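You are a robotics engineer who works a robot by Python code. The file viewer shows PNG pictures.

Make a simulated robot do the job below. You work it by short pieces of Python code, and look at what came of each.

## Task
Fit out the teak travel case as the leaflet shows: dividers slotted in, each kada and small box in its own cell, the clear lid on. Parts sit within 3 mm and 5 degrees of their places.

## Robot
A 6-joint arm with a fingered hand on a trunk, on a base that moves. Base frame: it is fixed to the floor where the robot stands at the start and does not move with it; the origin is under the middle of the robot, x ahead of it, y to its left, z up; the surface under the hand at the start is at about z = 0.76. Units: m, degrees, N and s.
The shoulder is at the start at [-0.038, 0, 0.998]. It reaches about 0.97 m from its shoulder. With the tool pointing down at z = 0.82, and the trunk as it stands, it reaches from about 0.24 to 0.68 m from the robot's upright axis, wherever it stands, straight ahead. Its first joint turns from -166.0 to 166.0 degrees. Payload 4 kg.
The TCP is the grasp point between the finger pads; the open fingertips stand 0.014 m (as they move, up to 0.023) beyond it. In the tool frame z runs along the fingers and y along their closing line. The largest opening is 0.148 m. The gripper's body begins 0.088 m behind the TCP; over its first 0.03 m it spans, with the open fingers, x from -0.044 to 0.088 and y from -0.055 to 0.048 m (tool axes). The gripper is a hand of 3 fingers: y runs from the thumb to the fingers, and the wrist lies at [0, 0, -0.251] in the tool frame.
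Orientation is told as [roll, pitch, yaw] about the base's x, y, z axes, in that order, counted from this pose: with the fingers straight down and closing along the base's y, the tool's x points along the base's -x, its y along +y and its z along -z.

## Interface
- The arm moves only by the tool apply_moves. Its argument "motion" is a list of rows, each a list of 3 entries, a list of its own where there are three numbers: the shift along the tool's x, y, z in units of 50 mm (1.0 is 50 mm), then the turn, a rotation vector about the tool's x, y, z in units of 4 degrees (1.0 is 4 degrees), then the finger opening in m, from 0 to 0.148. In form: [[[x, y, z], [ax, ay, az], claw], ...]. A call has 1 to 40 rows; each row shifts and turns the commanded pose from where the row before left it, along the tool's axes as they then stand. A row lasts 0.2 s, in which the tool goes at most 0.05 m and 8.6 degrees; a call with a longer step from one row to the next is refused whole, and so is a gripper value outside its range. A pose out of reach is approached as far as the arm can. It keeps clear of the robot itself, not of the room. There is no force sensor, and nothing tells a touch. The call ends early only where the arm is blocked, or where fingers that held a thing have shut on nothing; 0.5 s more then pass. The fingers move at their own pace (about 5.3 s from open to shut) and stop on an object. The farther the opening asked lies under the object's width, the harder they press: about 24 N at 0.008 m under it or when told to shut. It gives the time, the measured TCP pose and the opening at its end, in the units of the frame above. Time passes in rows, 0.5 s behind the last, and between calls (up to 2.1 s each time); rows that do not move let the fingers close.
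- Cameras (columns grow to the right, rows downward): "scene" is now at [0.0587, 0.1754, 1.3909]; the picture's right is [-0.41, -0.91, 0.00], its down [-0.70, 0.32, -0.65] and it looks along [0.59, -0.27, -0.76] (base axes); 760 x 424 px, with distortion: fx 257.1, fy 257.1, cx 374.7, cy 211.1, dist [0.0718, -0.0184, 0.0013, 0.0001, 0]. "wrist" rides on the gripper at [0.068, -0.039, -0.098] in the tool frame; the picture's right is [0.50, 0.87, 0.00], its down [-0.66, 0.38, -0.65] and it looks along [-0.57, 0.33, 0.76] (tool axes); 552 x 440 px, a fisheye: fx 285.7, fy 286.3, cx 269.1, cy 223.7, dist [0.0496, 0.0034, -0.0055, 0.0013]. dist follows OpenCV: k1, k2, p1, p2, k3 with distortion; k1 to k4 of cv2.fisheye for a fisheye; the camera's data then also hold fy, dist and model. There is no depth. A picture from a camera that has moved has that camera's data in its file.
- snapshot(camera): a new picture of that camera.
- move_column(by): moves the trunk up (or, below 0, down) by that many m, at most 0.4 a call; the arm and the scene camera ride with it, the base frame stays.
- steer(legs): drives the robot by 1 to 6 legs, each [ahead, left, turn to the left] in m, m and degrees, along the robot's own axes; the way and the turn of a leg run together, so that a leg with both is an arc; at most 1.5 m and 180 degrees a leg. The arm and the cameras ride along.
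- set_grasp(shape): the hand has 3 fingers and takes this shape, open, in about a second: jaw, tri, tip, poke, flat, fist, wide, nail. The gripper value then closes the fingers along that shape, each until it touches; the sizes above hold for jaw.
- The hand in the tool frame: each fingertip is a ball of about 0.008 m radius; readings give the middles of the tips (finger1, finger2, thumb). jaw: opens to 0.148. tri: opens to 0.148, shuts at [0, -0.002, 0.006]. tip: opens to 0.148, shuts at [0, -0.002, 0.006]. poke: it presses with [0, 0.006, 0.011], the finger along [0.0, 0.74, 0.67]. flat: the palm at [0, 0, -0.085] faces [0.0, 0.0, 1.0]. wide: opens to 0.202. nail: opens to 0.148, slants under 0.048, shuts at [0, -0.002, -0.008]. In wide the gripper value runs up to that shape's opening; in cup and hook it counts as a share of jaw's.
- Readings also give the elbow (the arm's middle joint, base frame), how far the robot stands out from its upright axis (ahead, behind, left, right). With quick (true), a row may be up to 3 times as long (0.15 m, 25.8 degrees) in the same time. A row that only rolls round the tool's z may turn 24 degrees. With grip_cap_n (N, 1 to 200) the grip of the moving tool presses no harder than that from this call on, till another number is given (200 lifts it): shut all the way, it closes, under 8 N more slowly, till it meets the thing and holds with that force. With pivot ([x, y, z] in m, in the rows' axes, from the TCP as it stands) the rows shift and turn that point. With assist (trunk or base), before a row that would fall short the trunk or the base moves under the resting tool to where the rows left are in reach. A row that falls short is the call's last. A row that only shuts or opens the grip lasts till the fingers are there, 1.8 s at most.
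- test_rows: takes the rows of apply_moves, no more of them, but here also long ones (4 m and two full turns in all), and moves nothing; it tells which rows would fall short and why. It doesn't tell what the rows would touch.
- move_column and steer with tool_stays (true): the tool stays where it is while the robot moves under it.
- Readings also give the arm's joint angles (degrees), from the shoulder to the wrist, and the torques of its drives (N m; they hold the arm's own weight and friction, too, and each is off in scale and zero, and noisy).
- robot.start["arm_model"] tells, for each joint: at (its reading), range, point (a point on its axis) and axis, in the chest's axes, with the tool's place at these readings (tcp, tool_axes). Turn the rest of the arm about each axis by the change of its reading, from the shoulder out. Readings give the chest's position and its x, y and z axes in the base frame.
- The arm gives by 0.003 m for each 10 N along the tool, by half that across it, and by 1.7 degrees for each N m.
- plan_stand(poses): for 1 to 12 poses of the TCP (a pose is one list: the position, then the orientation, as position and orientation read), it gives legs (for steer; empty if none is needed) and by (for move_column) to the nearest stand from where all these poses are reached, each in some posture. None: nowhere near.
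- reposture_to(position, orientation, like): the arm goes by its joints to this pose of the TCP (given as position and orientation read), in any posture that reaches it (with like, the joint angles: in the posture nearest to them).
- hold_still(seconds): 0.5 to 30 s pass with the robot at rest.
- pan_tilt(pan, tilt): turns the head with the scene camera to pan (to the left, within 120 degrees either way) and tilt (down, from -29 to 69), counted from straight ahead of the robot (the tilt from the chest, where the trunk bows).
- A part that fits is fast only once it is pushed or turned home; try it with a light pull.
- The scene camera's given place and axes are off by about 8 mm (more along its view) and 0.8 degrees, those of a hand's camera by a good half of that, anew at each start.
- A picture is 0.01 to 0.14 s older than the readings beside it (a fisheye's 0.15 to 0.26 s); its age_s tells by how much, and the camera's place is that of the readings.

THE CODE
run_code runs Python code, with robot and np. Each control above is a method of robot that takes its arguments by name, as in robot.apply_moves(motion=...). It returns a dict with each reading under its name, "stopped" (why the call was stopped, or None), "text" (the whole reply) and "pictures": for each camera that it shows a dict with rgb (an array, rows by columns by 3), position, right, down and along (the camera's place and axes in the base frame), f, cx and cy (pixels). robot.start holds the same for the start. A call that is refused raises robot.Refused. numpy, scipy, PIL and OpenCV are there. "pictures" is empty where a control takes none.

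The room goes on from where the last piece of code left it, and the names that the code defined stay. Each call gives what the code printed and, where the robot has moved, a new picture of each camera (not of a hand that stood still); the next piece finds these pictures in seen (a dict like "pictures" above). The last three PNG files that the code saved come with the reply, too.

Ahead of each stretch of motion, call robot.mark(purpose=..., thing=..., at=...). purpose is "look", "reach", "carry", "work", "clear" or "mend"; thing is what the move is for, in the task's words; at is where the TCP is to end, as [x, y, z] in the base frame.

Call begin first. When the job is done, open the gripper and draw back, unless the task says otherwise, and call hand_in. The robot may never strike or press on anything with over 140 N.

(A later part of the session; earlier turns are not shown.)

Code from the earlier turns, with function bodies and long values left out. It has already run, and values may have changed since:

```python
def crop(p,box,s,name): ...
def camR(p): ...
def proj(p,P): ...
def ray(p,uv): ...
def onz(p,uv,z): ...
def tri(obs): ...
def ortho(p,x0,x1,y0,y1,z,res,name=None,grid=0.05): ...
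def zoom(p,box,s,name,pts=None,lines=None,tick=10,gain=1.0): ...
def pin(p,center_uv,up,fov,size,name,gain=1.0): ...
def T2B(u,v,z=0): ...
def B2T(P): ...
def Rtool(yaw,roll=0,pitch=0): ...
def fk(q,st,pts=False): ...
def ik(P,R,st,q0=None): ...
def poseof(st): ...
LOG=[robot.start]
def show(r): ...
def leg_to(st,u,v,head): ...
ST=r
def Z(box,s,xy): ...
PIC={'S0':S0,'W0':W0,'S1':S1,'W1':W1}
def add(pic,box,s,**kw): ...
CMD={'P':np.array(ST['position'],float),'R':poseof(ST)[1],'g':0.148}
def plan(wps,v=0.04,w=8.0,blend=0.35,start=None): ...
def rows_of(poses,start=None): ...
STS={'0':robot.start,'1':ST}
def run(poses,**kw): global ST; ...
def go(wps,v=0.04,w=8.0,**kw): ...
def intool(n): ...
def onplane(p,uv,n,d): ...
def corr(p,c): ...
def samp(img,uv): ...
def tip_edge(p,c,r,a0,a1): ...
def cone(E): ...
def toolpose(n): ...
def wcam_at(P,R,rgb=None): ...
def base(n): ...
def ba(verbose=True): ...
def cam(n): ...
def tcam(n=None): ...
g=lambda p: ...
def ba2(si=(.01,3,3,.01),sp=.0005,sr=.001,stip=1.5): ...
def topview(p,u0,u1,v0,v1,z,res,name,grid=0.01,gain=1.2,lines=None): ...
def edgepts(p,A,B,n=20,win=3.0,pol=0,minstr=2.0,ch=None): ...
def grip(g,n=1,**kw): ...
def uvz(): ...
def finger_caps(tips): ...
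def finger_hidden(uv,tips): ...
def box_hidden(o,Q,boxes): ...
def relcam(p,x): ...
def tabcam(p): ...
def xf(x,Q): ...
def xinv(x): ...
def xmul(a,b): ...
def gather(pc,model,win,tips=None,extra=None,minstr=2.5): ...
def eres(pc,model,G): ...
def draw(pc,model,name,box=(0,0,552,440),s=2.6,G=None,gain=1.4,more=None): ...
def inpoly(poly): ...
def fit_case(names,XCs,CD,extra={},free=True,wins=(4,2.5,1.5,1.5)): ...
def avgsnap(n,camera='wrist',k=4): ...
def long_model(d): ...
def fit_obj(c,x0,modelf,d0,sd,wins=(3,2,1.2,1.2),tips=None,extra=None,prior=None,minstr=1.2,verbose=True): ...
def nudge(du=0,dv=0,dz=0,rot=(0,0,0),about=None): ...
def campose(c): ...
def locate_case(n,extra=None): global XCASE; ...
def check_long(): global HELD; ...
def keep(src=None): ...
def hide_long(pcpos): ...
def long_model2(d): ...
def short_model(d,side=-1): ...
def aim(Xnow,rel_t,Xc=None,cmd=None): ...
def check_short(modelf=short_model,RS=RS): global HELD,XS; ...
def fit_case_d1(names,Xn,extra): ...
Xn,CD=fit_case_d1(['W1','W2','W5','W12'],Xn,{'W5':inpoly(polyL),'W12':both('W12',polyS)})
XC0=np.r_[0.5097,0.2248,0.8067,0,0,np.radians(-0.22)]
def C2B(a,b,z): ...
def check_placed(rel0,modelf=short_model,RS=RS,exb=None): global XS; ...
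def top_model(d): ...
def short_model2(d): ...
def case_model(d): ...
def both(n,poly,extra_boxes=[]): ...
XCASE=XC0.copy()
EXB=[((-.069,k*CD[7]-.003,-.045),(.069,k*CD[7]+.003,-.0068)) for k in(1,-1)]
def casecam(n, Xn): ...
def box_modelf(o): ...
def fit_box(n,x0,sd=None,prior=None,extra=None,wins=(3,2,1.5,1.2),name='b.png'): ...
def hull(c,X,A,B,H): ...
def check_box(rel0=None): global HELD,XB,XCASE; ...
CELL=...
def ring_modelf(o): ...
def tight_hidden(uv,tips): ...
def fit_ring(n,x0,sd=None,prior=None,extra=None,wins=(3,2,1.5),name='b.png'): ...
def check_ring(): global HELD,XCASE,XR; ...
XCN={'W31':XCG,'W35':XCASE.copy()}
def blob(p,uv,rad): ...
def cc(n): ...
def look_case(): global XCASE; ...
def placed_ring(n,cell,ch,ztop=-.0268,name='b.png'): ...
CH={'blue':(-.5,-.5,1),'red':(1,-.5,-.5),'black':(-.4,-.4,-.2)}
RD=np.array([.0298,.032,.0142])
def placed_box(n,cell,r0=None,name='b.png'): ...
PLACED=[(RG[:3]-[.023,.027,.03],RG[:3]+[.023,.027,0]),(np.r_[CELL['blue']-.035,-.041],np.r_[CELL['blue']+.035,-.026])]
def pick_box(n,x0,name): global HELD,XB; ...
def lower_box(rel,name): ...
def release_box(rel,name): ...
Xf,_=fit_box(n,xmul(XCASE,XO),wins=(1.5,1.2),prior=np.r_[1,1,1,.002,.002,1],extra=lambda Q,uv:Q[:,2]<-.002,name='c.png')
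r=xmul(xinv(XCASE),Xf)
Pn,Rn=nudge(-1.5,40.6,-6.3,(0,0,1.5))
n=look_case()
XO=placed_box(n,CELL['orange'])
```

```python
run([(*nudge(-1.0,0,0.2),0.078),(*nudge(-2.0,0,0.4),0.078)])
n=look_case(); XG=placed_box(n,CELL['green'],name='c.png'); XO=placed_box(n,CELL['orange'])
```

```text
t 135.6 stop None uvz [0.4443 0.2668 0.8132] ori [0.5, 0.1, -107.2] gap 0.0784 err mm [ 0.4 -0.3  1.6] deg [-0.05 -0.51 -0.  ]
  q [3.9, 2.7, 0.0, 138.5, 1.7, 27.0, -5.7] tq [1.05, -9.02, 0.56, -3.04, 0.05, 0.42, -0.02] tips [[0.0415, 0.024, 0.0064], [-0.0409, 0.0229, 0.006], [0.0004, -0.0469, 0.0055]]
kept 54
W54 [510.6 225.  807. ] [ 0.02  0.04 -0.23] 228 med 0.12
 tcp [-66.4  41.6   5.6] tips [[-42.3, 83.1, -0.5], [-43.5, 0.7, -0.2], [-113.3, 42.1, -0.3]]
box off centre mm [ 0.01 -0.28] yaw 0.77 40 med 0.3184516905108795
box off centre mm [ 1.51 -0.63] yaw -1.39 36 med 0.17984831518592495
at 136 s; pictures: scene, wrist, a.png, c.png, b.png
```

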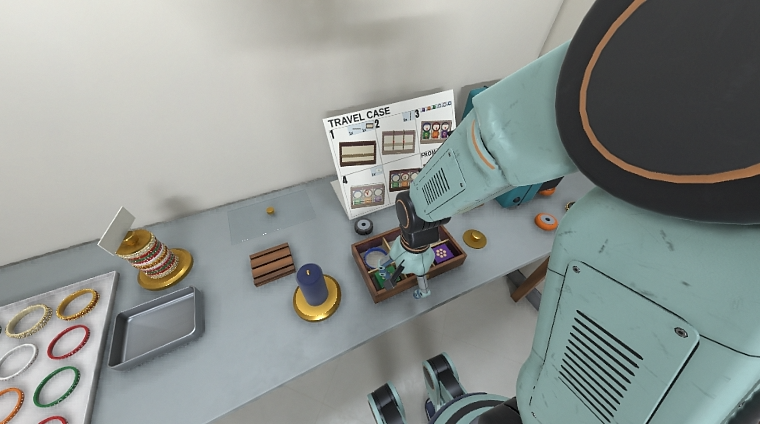

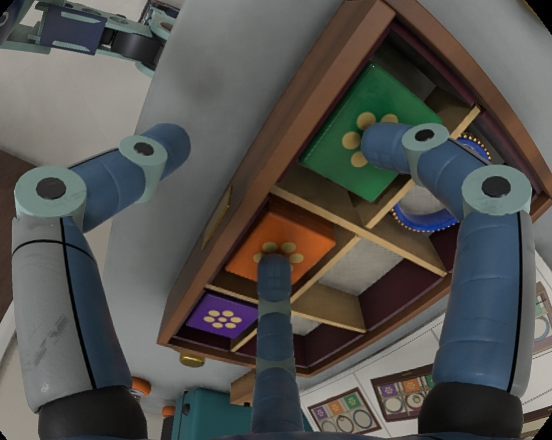

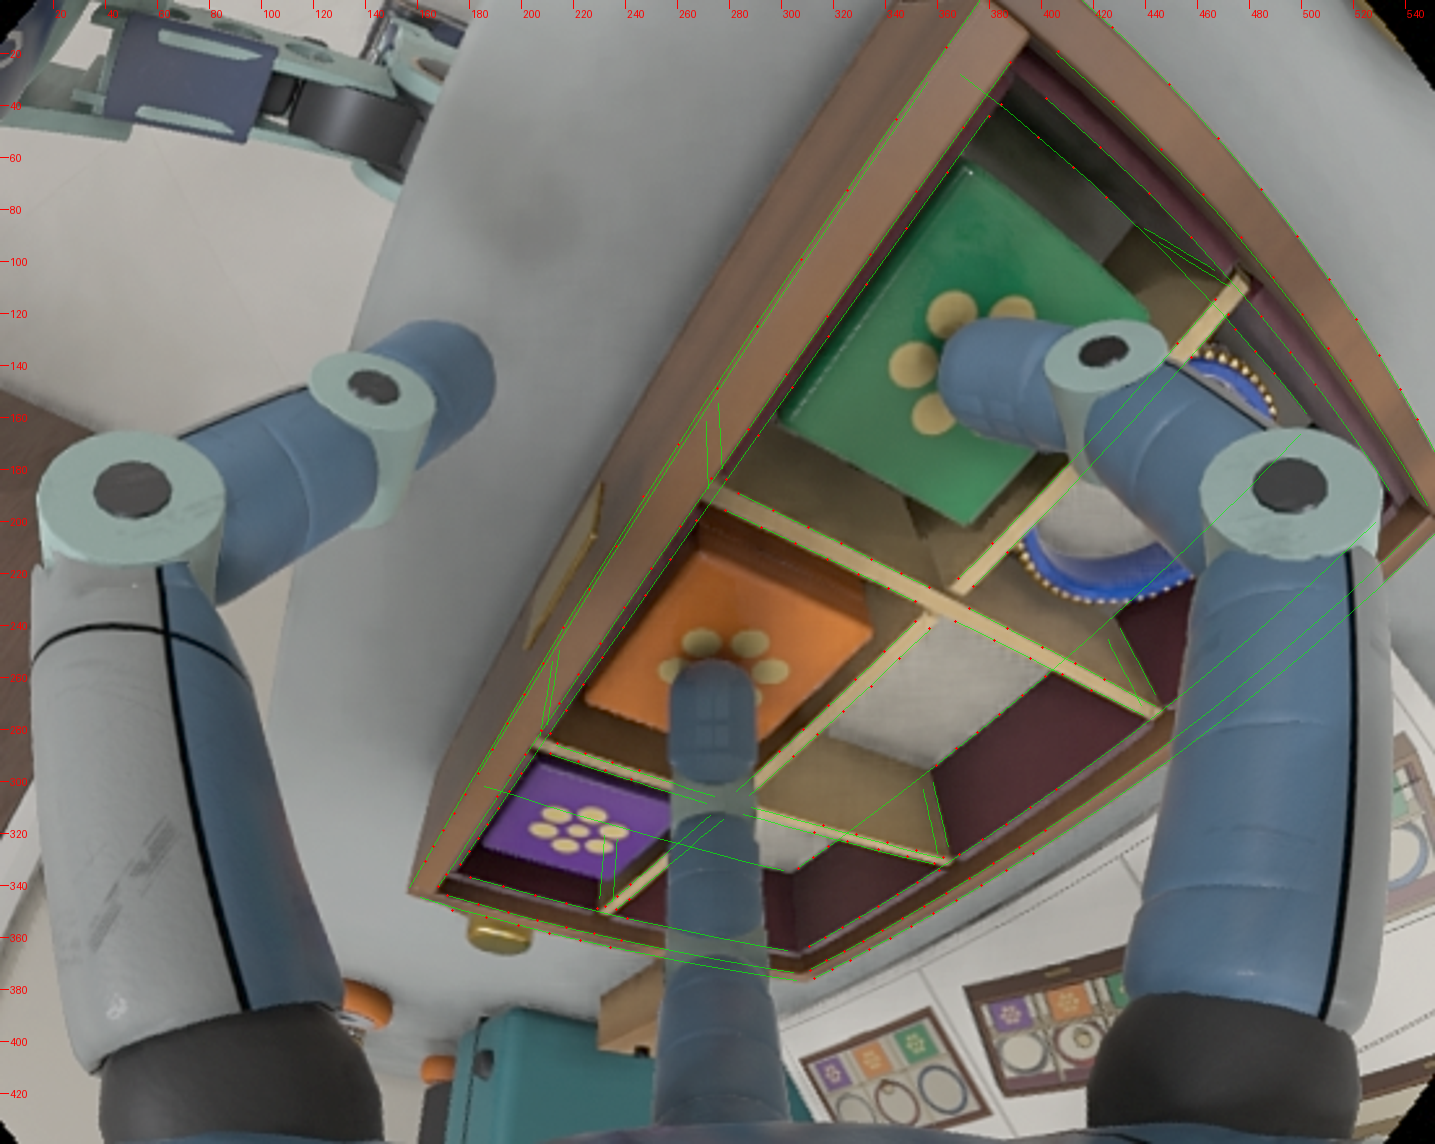

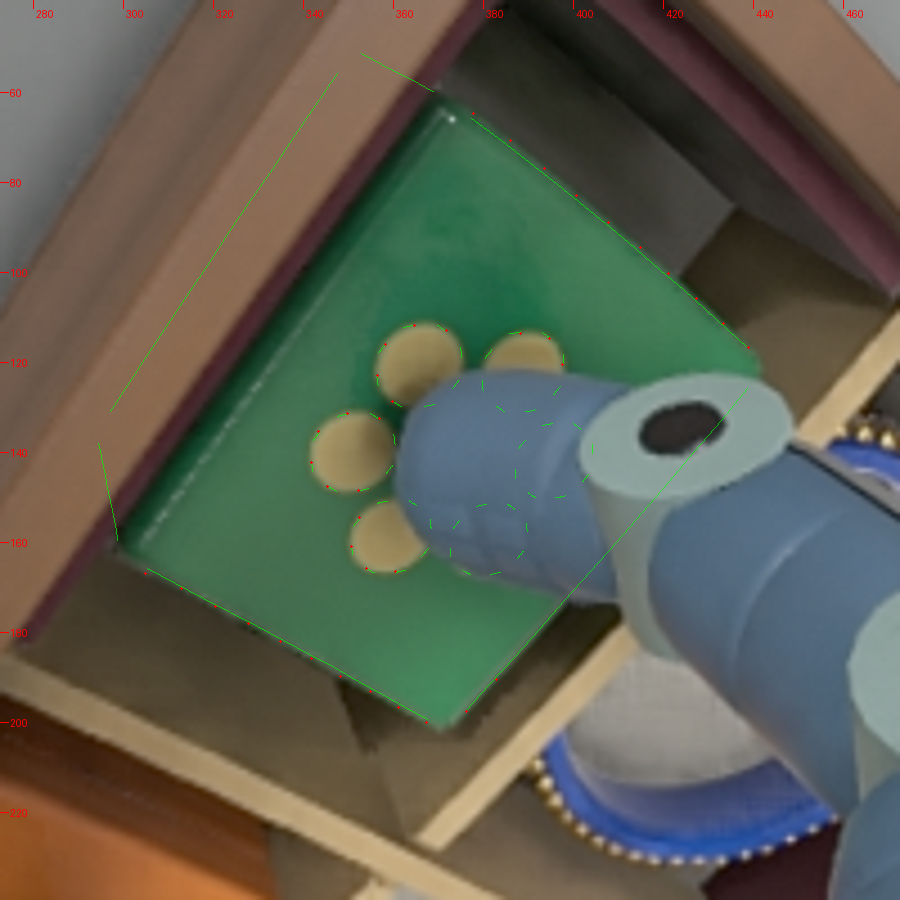

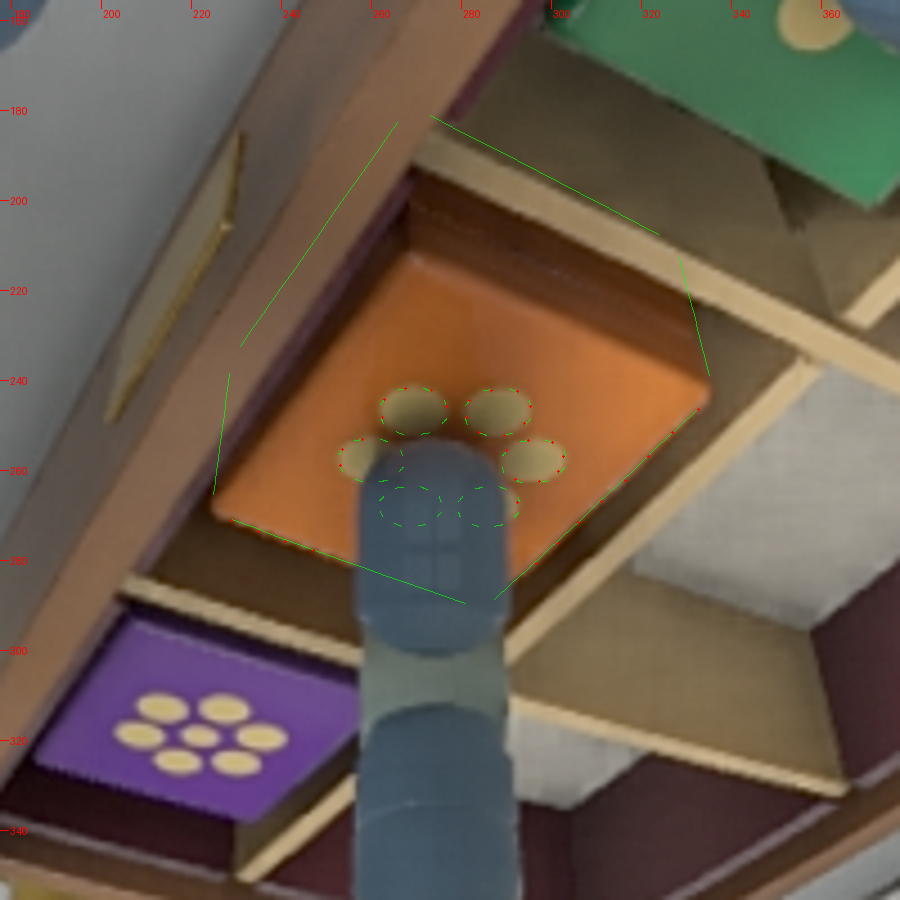

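```python
Pa,Ra=nudge(-1.2,0.3,0.1)
run([(Pa,Ra,0.078)])
Pb,Rb=nudge(0,0,55)
robot.mark(purpose='clear',thing='orange box',at=Pb.tolist())
go([(*nudge(0,0,8),0.078,0.006),(Pb,Rb,0.084,0.025)])
n=look_case(); XG=placed_box(n,CELL['green'],name='c.png'); XO=placed_box(n,CELL['orange']); XP=placed_box(n,CELL['purple'],name='c.png'); placed_ring(n,CELL['blue'],CH['blue'],name='c.png')
```

```text
t 136.3 stop None uvz [0.4429 0.2669 0.8129] ori [0.6, 0.1, -107.2] gap 0.0783 err mm [ 0.2 -0.5  1.2] deg [-0.08 -0.6  -0.  ]
  q [4.0, 2.5, 0.0, 138.7, 1.8, 26.9, -5.9] tq [1.26, -8.15, 0.54, -2.56, 0.12, 0.53, -0.02] tips [[0.0415, 0.024, 0.0064], [-0.0409, 0.0229, 0.006], [0.0004, -0.0469, 0.0055]]
t 137.8 stop None uvz [0.4413 0.2678 0.8678] ori [0.1, -0.1, -107.4] gap 0.0833 err mm [-1.4  0.5  1.1] deg [-0.13 -0.07 -0.2 ]
  q [4.0, -5.3, 0.0, 136.0, 1.2, 37.9, -5.1] tq [1.03, -8.92, 0.42, -6.32, 0.21, -0.09, -0.03] tips [[0.0425, 0.024, 0.0064], [-0.0436, 0.0251, 0.0053], [0.0003, -0.0498, 0.0056]]
kept 55
W55 [509.6 224.8 811.2] [-0.03  0.17 -0.27] 277 med 0.13
 tcp [-68.7  42.   56.2] tips [[-44.6, 84.4, 49.9], [-43.7, -1.7, 51.1], [-118.5, 42.4, 50.4]]
box off centre mm [-0.79 -0.58] yaw 0.21 73 med 0.15362633619821472
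box off centre mm [ 1.3  -0.57] yaw -1.35 68 med 0.13395281316944935
box off centre mm [0.74 1.19] yaw 0.28 63 med 0.2133655846483216
coarse [ 1.  -1.5  0. ]
ring off centre mm [-0.65 -3.87] R 31.53 23 med 0.46172370946981767
at 138 s; pictures: scene, wrist, a.png, b.png, c.png
```

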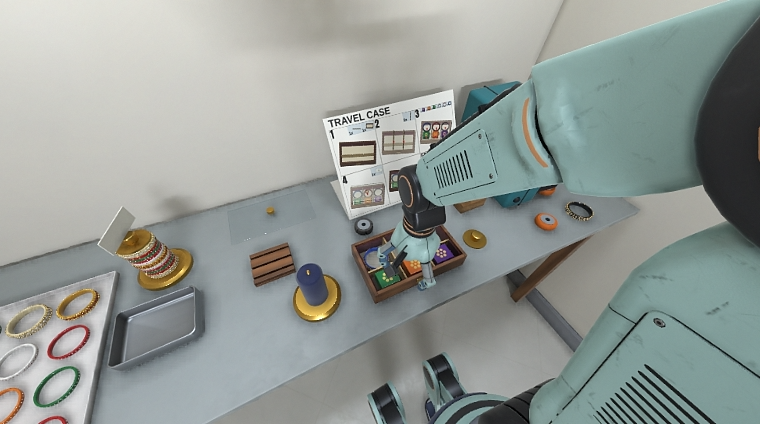

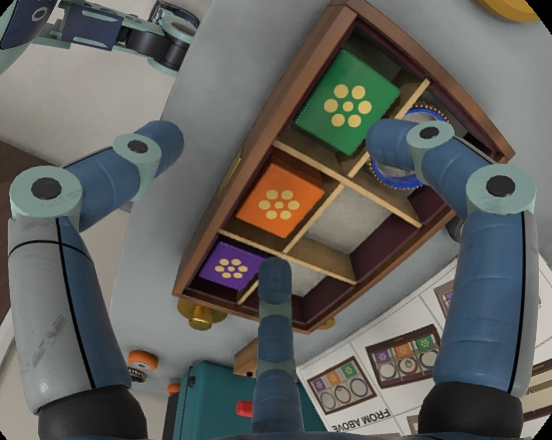

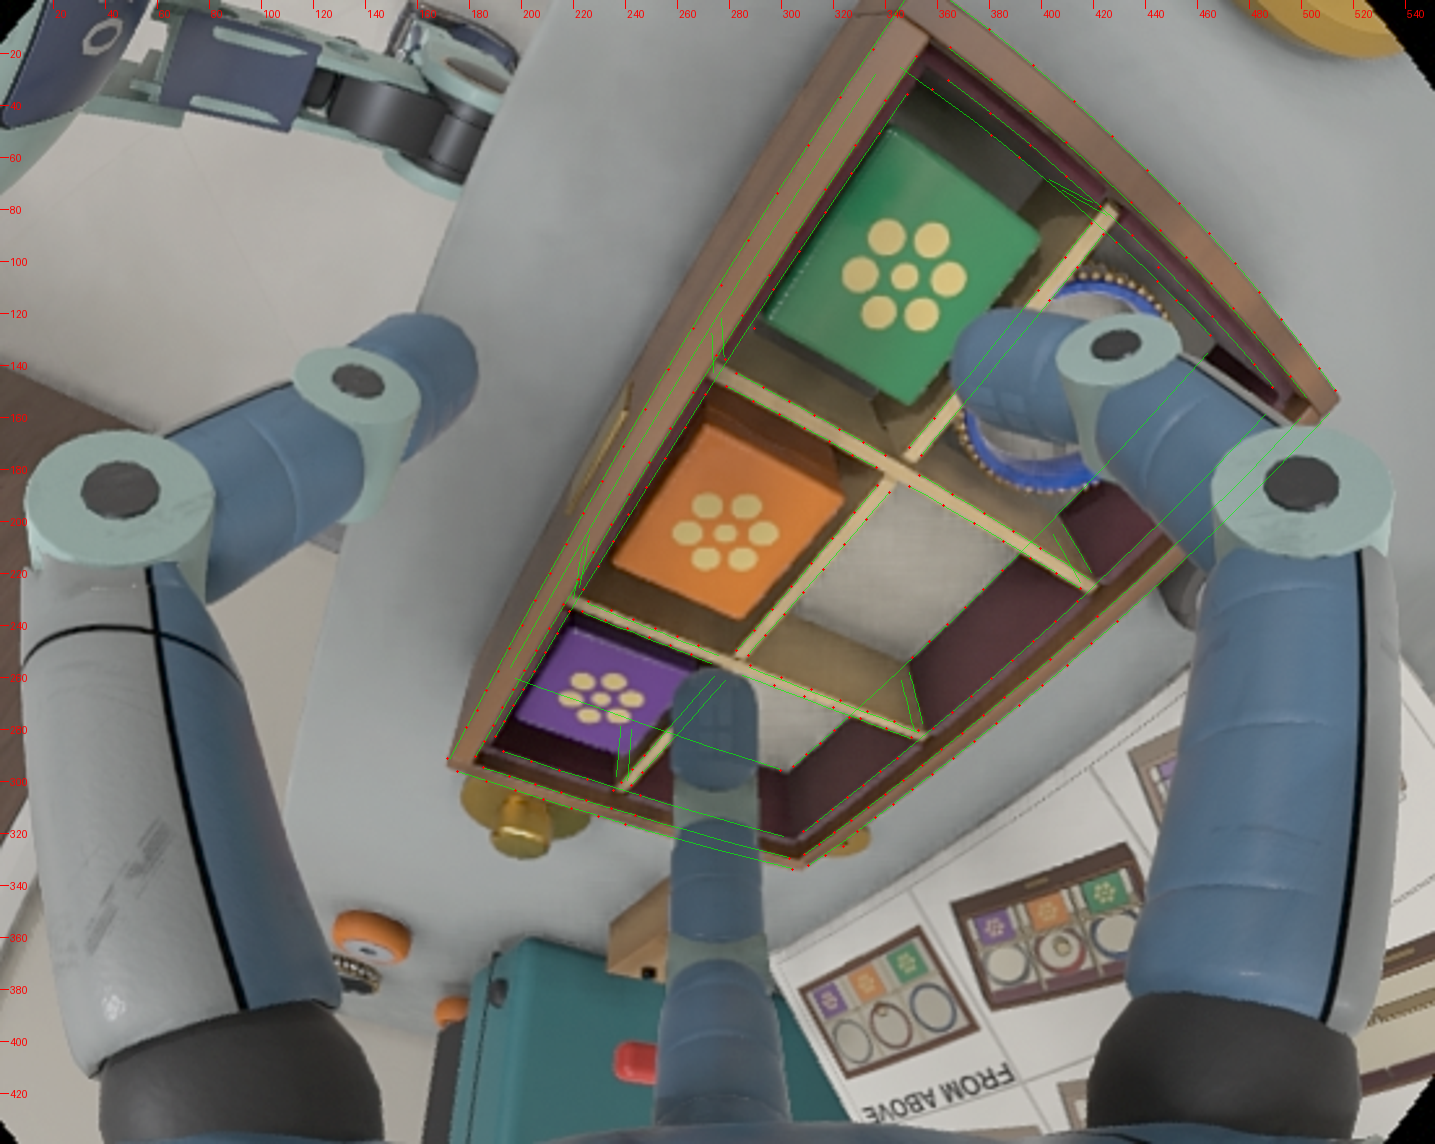

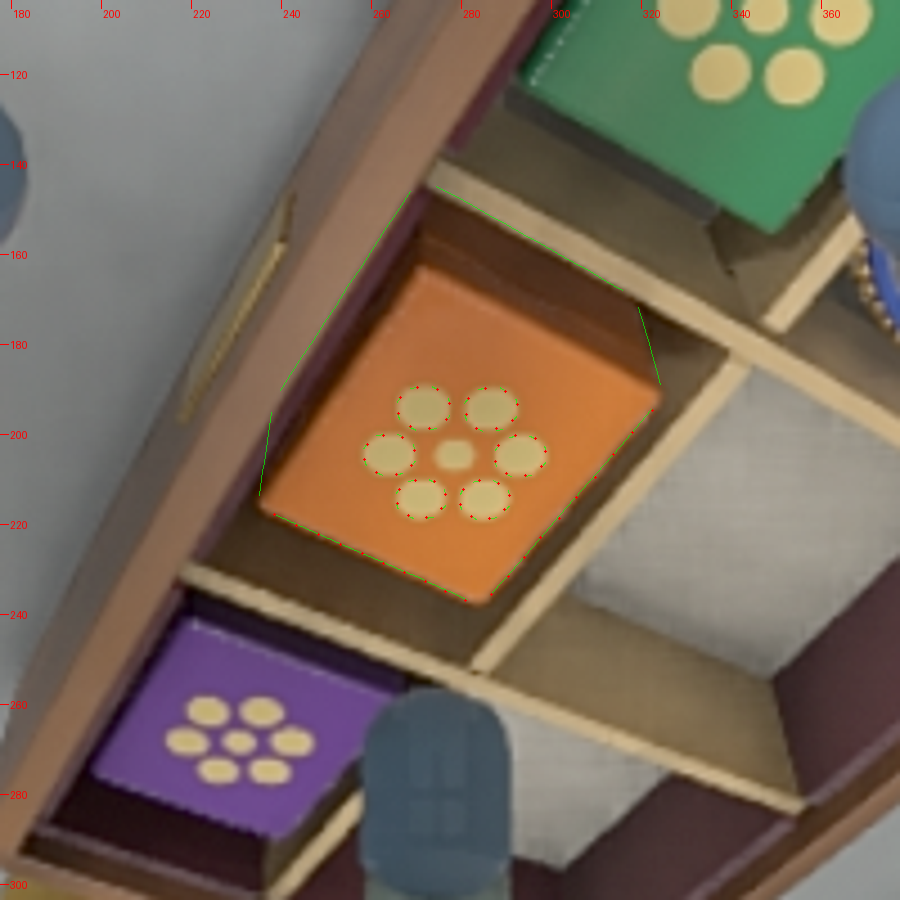

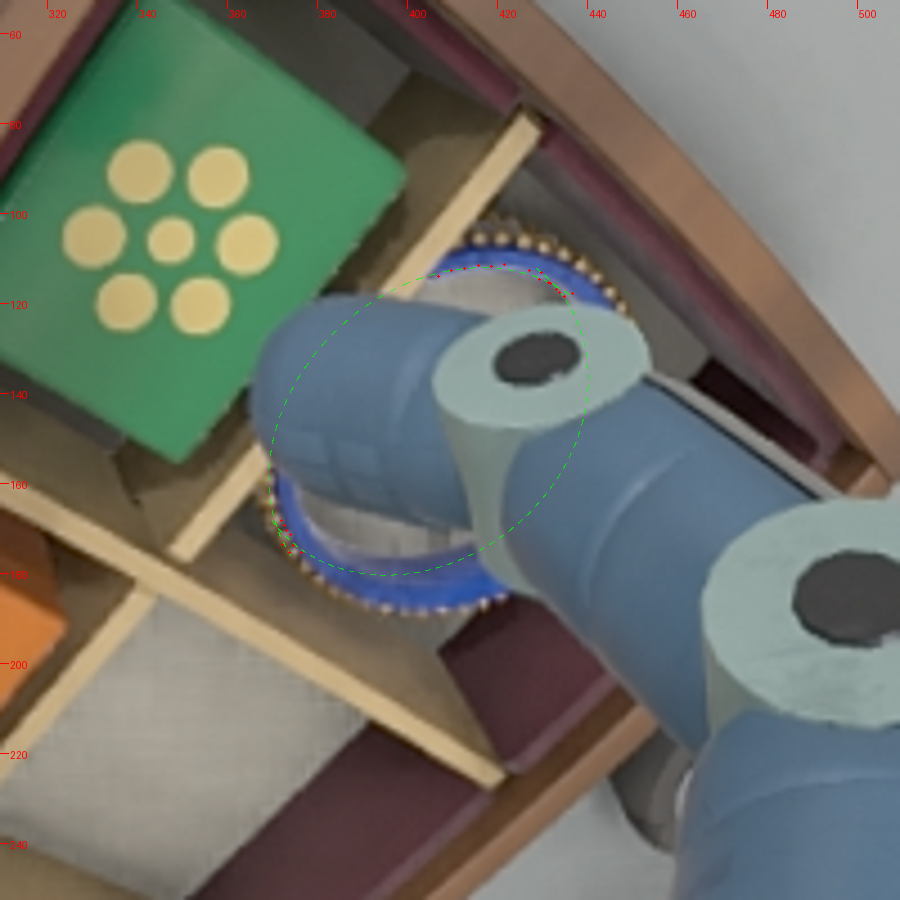

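```python
PLACED.append((XO[:3]-[.024,.028,.0293],XO[:3]+[.024,.028,0]))
n=look_case(); print(PIC[n].get('age_s'),STS[n[1:]]['time_s'])
XCASE=XC0.copy(); locate_case('W51',both('W51',None,EXB+PLACED)); XCN['W51']=XCASE.copy()
c=tabcam(cam('W48')); locate_case('W48',both('W48',np.array([[225,235],[285,115],[385,195],[312,272]],np.float32),EXB+PLACED)); XCN['W48']=XCASE.copy(); placed_ring('W48',CELL['blue'],CH['blue'],name='c.png')
topview(cam('W46'),0.36,0.72,-0.54,-0.16,0.770,0.0004,'a.png')
topview(cam('S55'),0.36,0.72,-0.54,-0.16,0.770,0.0004,'b.png')
```

```text
kept 56
W56 [509.6 224.8 811.2] [-0.03  0.17 -0.27] 277 med 0.13
 tcp [-68.7  42.   56.2] tips [[-44.6, 84.4, 49.9], [-43.7, -1.7, 51.1], [-118.5, 42.4, 50.4]]
0.22 137.8
W51 [509.2 225.8 807.7] [-0.28  0.23 -0.41] 174 med 0.13
W48 [510.2 224.4 807. ] [ 0.01  0.1  -0.18] 179 med 0.12
coarse [ 0. -1.  0.]
ring off centre mm [-0.19 -1.42] R 29.49 67 med 0.20169121480468524
at 138 s; pictures: c.png, a.png, b.png
```

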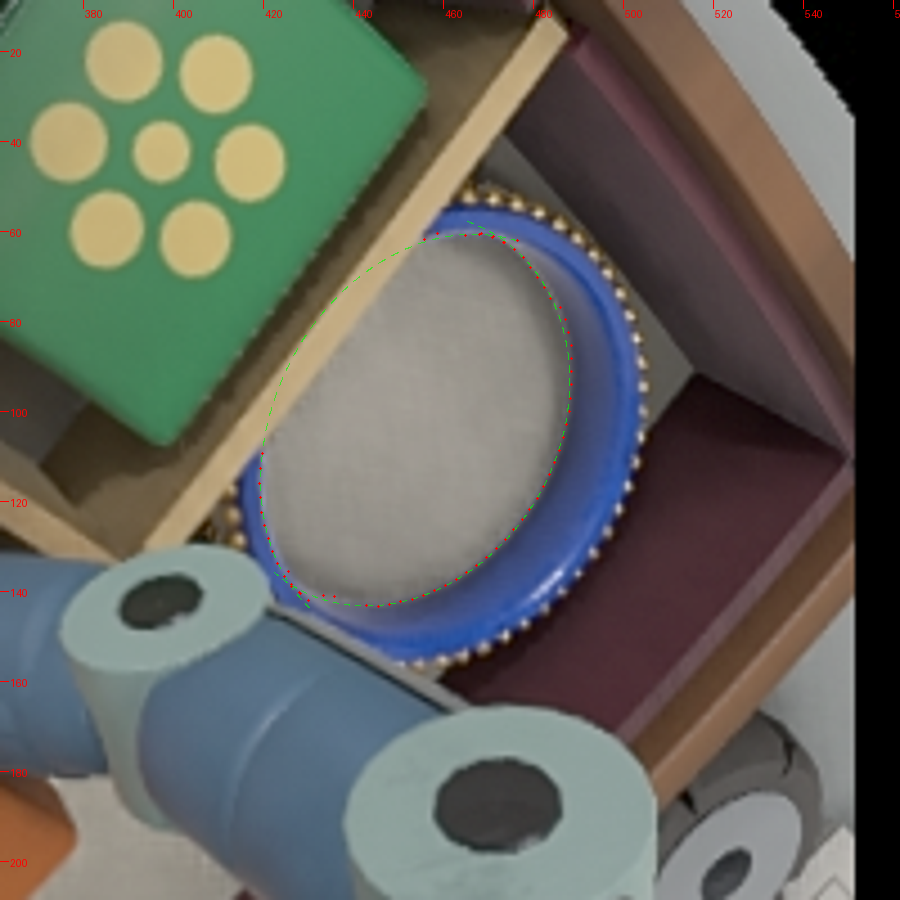

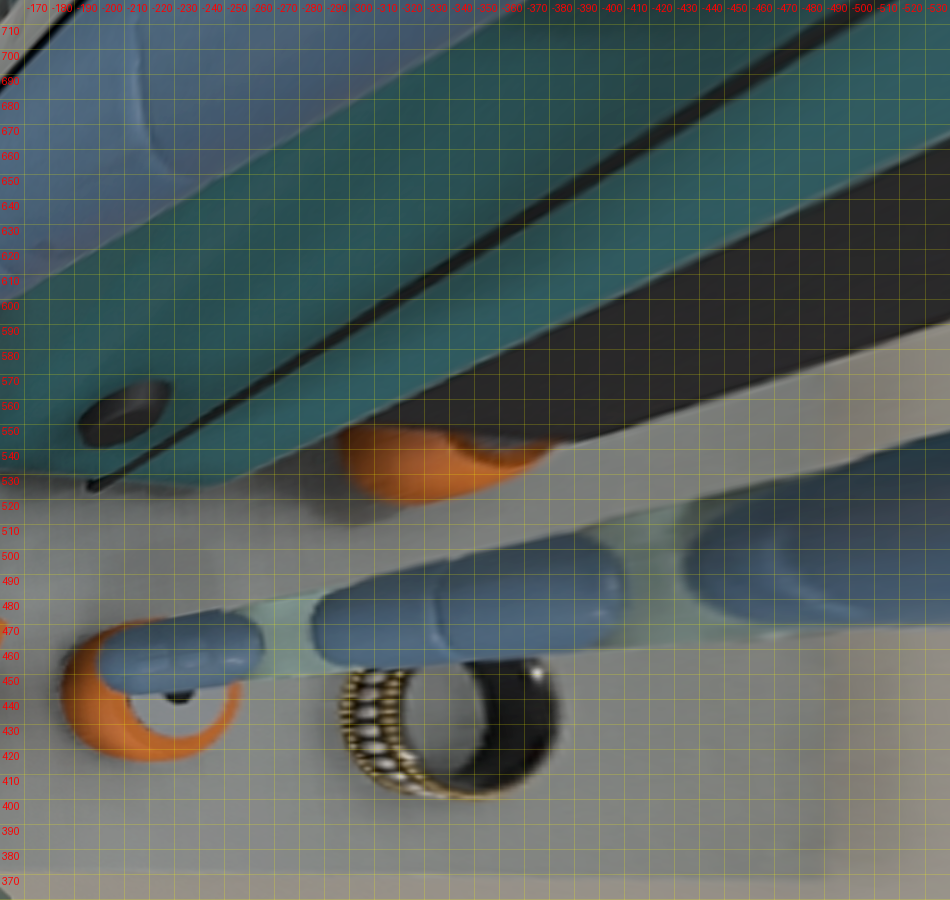

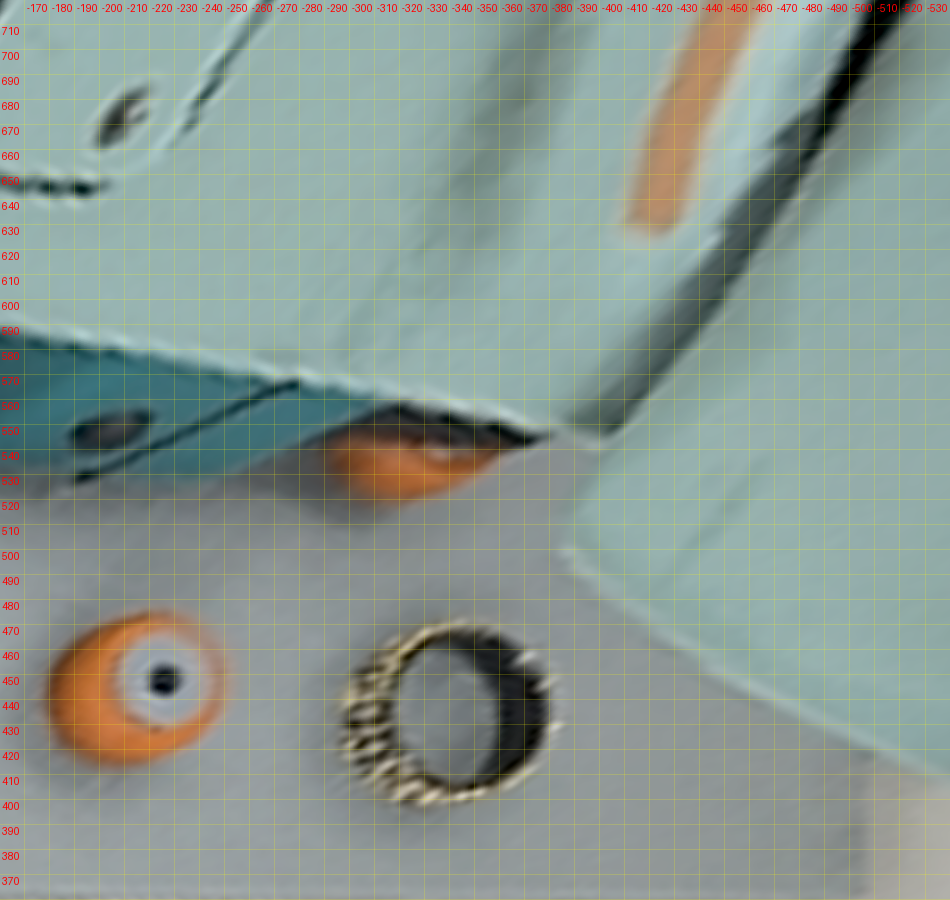

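```python
leg=leg_to(ST,0.16,-0.12,-17); print(leg)
robot.mark(purpose='reach',thing='black kada',at=T2B(0.435,-0.342,0.776).tolist())
r=robot.steer(legs=[leg]); ST=r; LOG.append(r); CMD['P'],CMD['R']=poseof(r); print(r['text']); print(uvz(),B2T(np.r_[r['robot x, y, heading'][:2],0]))
n=keep(); avgsnap('S'+n,'scene'); avgsnap('W'+n)
zoom(PIC['S'+n],(0,0,760,424),2,'a.png'); topview(cam('S'+n),0.36,0.72,-0.54,-0.16,0.772,0.0004,'b.png'); topview(cam('W'+n),0.36,0.72,-0.54,-0.16,0.772,0.0004,'c.png')
```

```text
[0.003072238642067867, -0.41134345616556434, 0.8000000000000007]
time_s: 141.7
position: [0.3871, -0.251, 0.8664]
orientation: [0.1, 0.0, -106.3]
finger_gap: 0.0833
shape: jaw
fingertips: [[0.0425, 0.024, 0.0064], [-0.0436, 0.0251, 0.0053], [0.0003, -0.0498, 0.0056]]
joint angles: [4.0, -5.2, 0.0, 135.9, 1.2, 37.9, -5.1]
joint torques: [0.62, -9.22, 0.47, -6.2, 0.25, -0.12, -0.03]
elbow: [0.1588, -0.1617, 1.3673]
trunk travel left (down, up): [-0.148, 0.169]
robot x, y, heading: [0.1239, -0.1533, -16.6]
stands out: [0.332, 0.316, 0.355, 0.26]
chest position: [0.0579, -0.1335, 1.005]
chest axes: [[0.9396, -0.2801, -0.1969], [0.2859, 0.9583, 0.001], [0.1884, -0.0572, 0.9804]]
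head pan, tilt: [-24.4, 49.8]
[ 0.4436 -0.1269  0.8664] [ 0.1633 -0.1104  0.    ]
kept 57
at 142 s; pictures: scene, wrist, a.png, b.png, c.png
```

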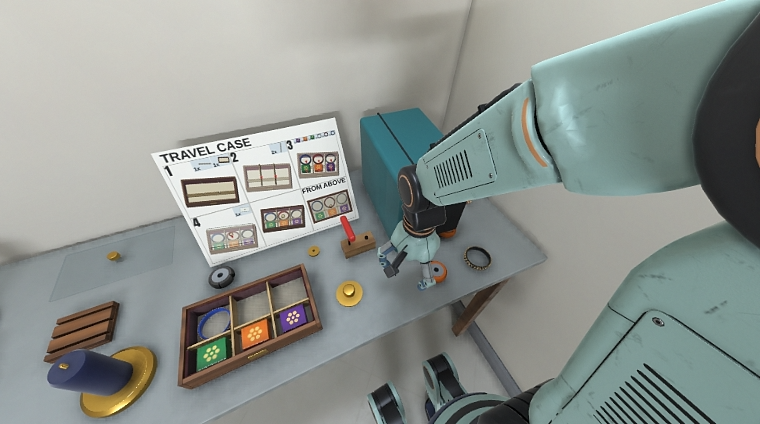

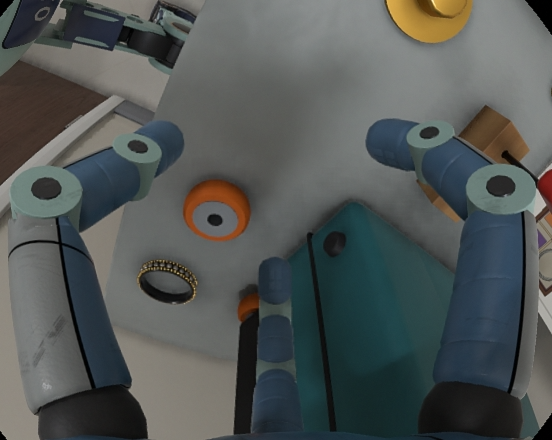

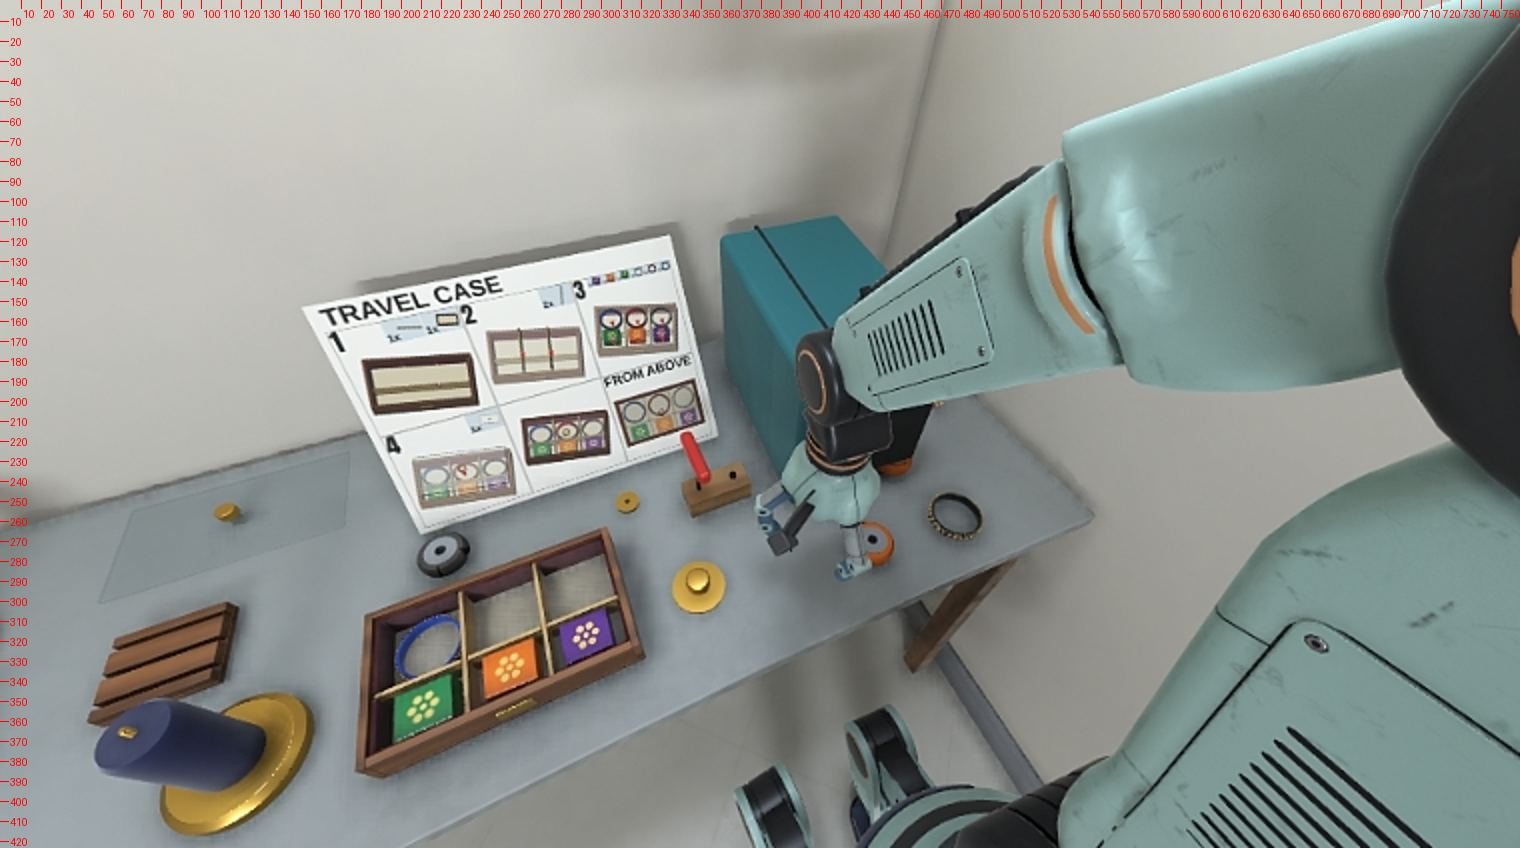

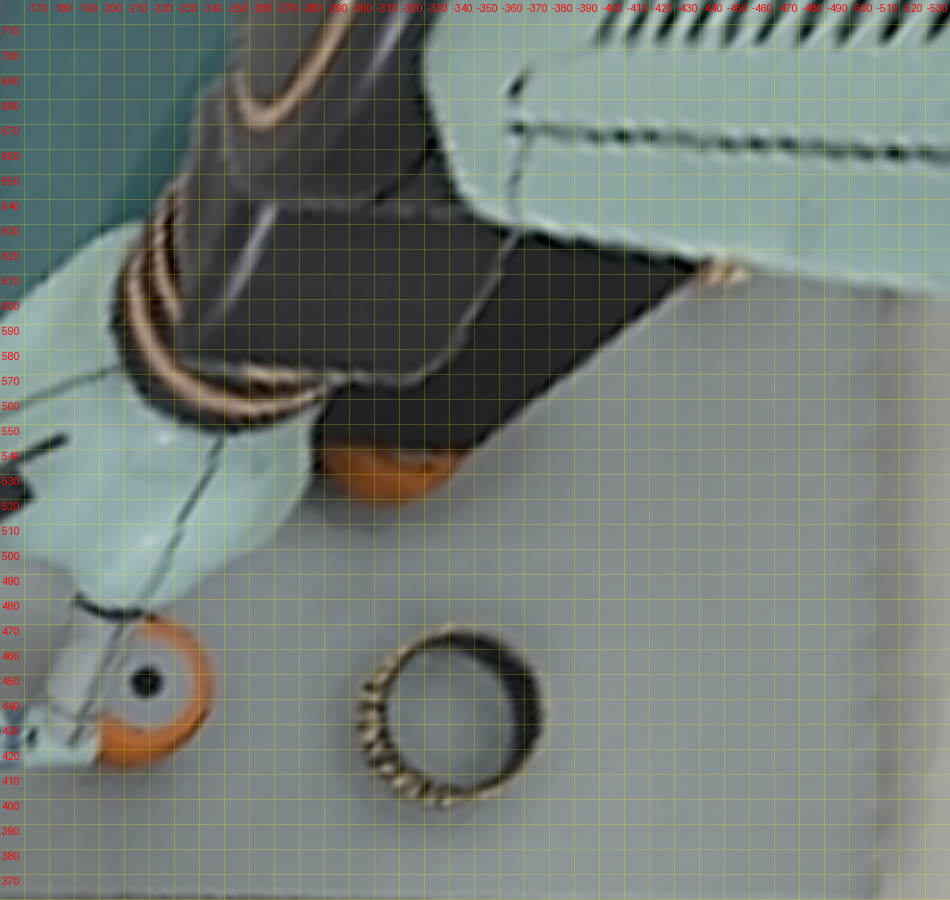

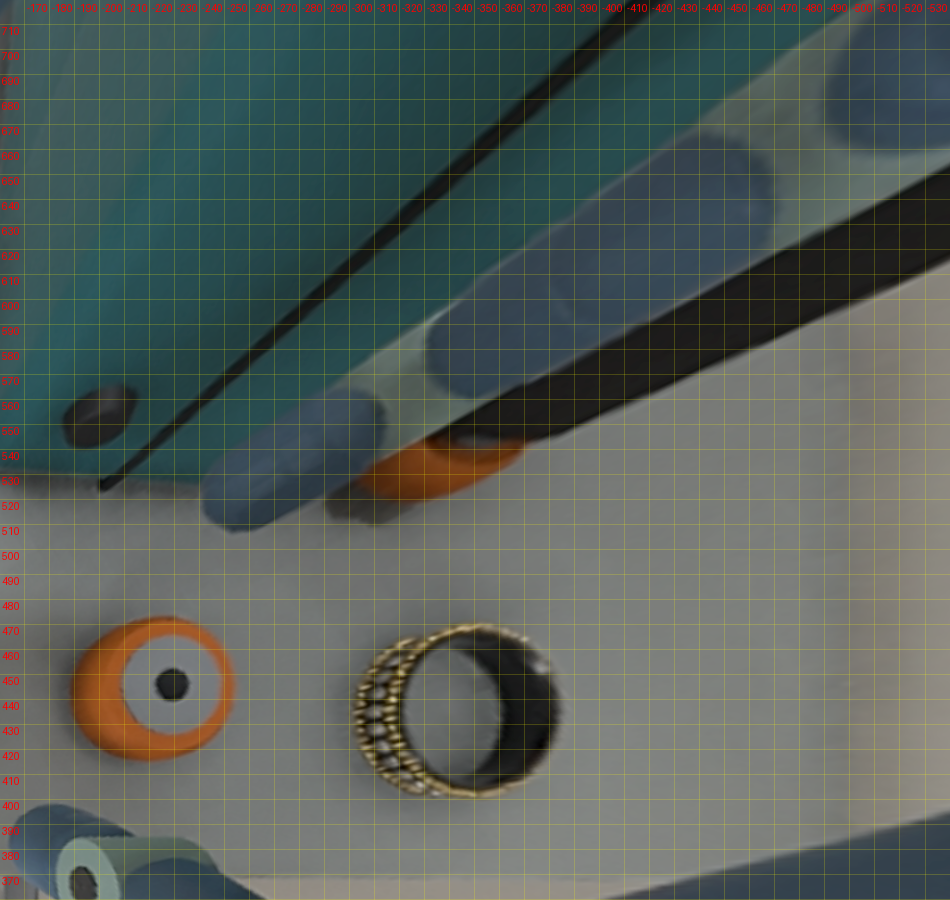

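```python
go([(T2B(0.433,-0.325,0.835),Rtool(-104),0.084,0.04),(T2B(0.435,-0.344,0.812),Rtool(-104),0.084,0.02),(T2B(0.435,-0.344,0.805),None,0.084,0.006)])
n='W'+keep(); avgsnap(n); avgsnap('S'+n[1:],'scene')
print(RD)
topview(cam(n),0.375,0.495,-0.404,-0.284,0.772,0.00014,'a.png'); topview(cam(n),0.48,0.76,-0.56,-0.28,0.772,0.0003,'c.png')
```

```text
t 143.9 stop None uvz [ 0.434  -0.3436  0.8062] ori [-0.1, 0.0, -104.2] gap 0.0833 err mm [-1.   0.4  1.2] deg [ 0.02  0.1  -0.2 ]
  q [39.3, 13.4, 0.0, 126.2, 13.4, 32.3, -52.7] tq [1.91, -14.44, 0.62, -5.14, 0.06, -0.23, 0.05] tips [[0.0425, 0.024, 0.0064], [-0.0436, 0.0251, 0.0053], [0.0003, -0.0498, 0.0056]]
kept 58
[0.0298 0.032  0.0142]
at 144 s; pictures: scene, wrist, a.png, c.png
```

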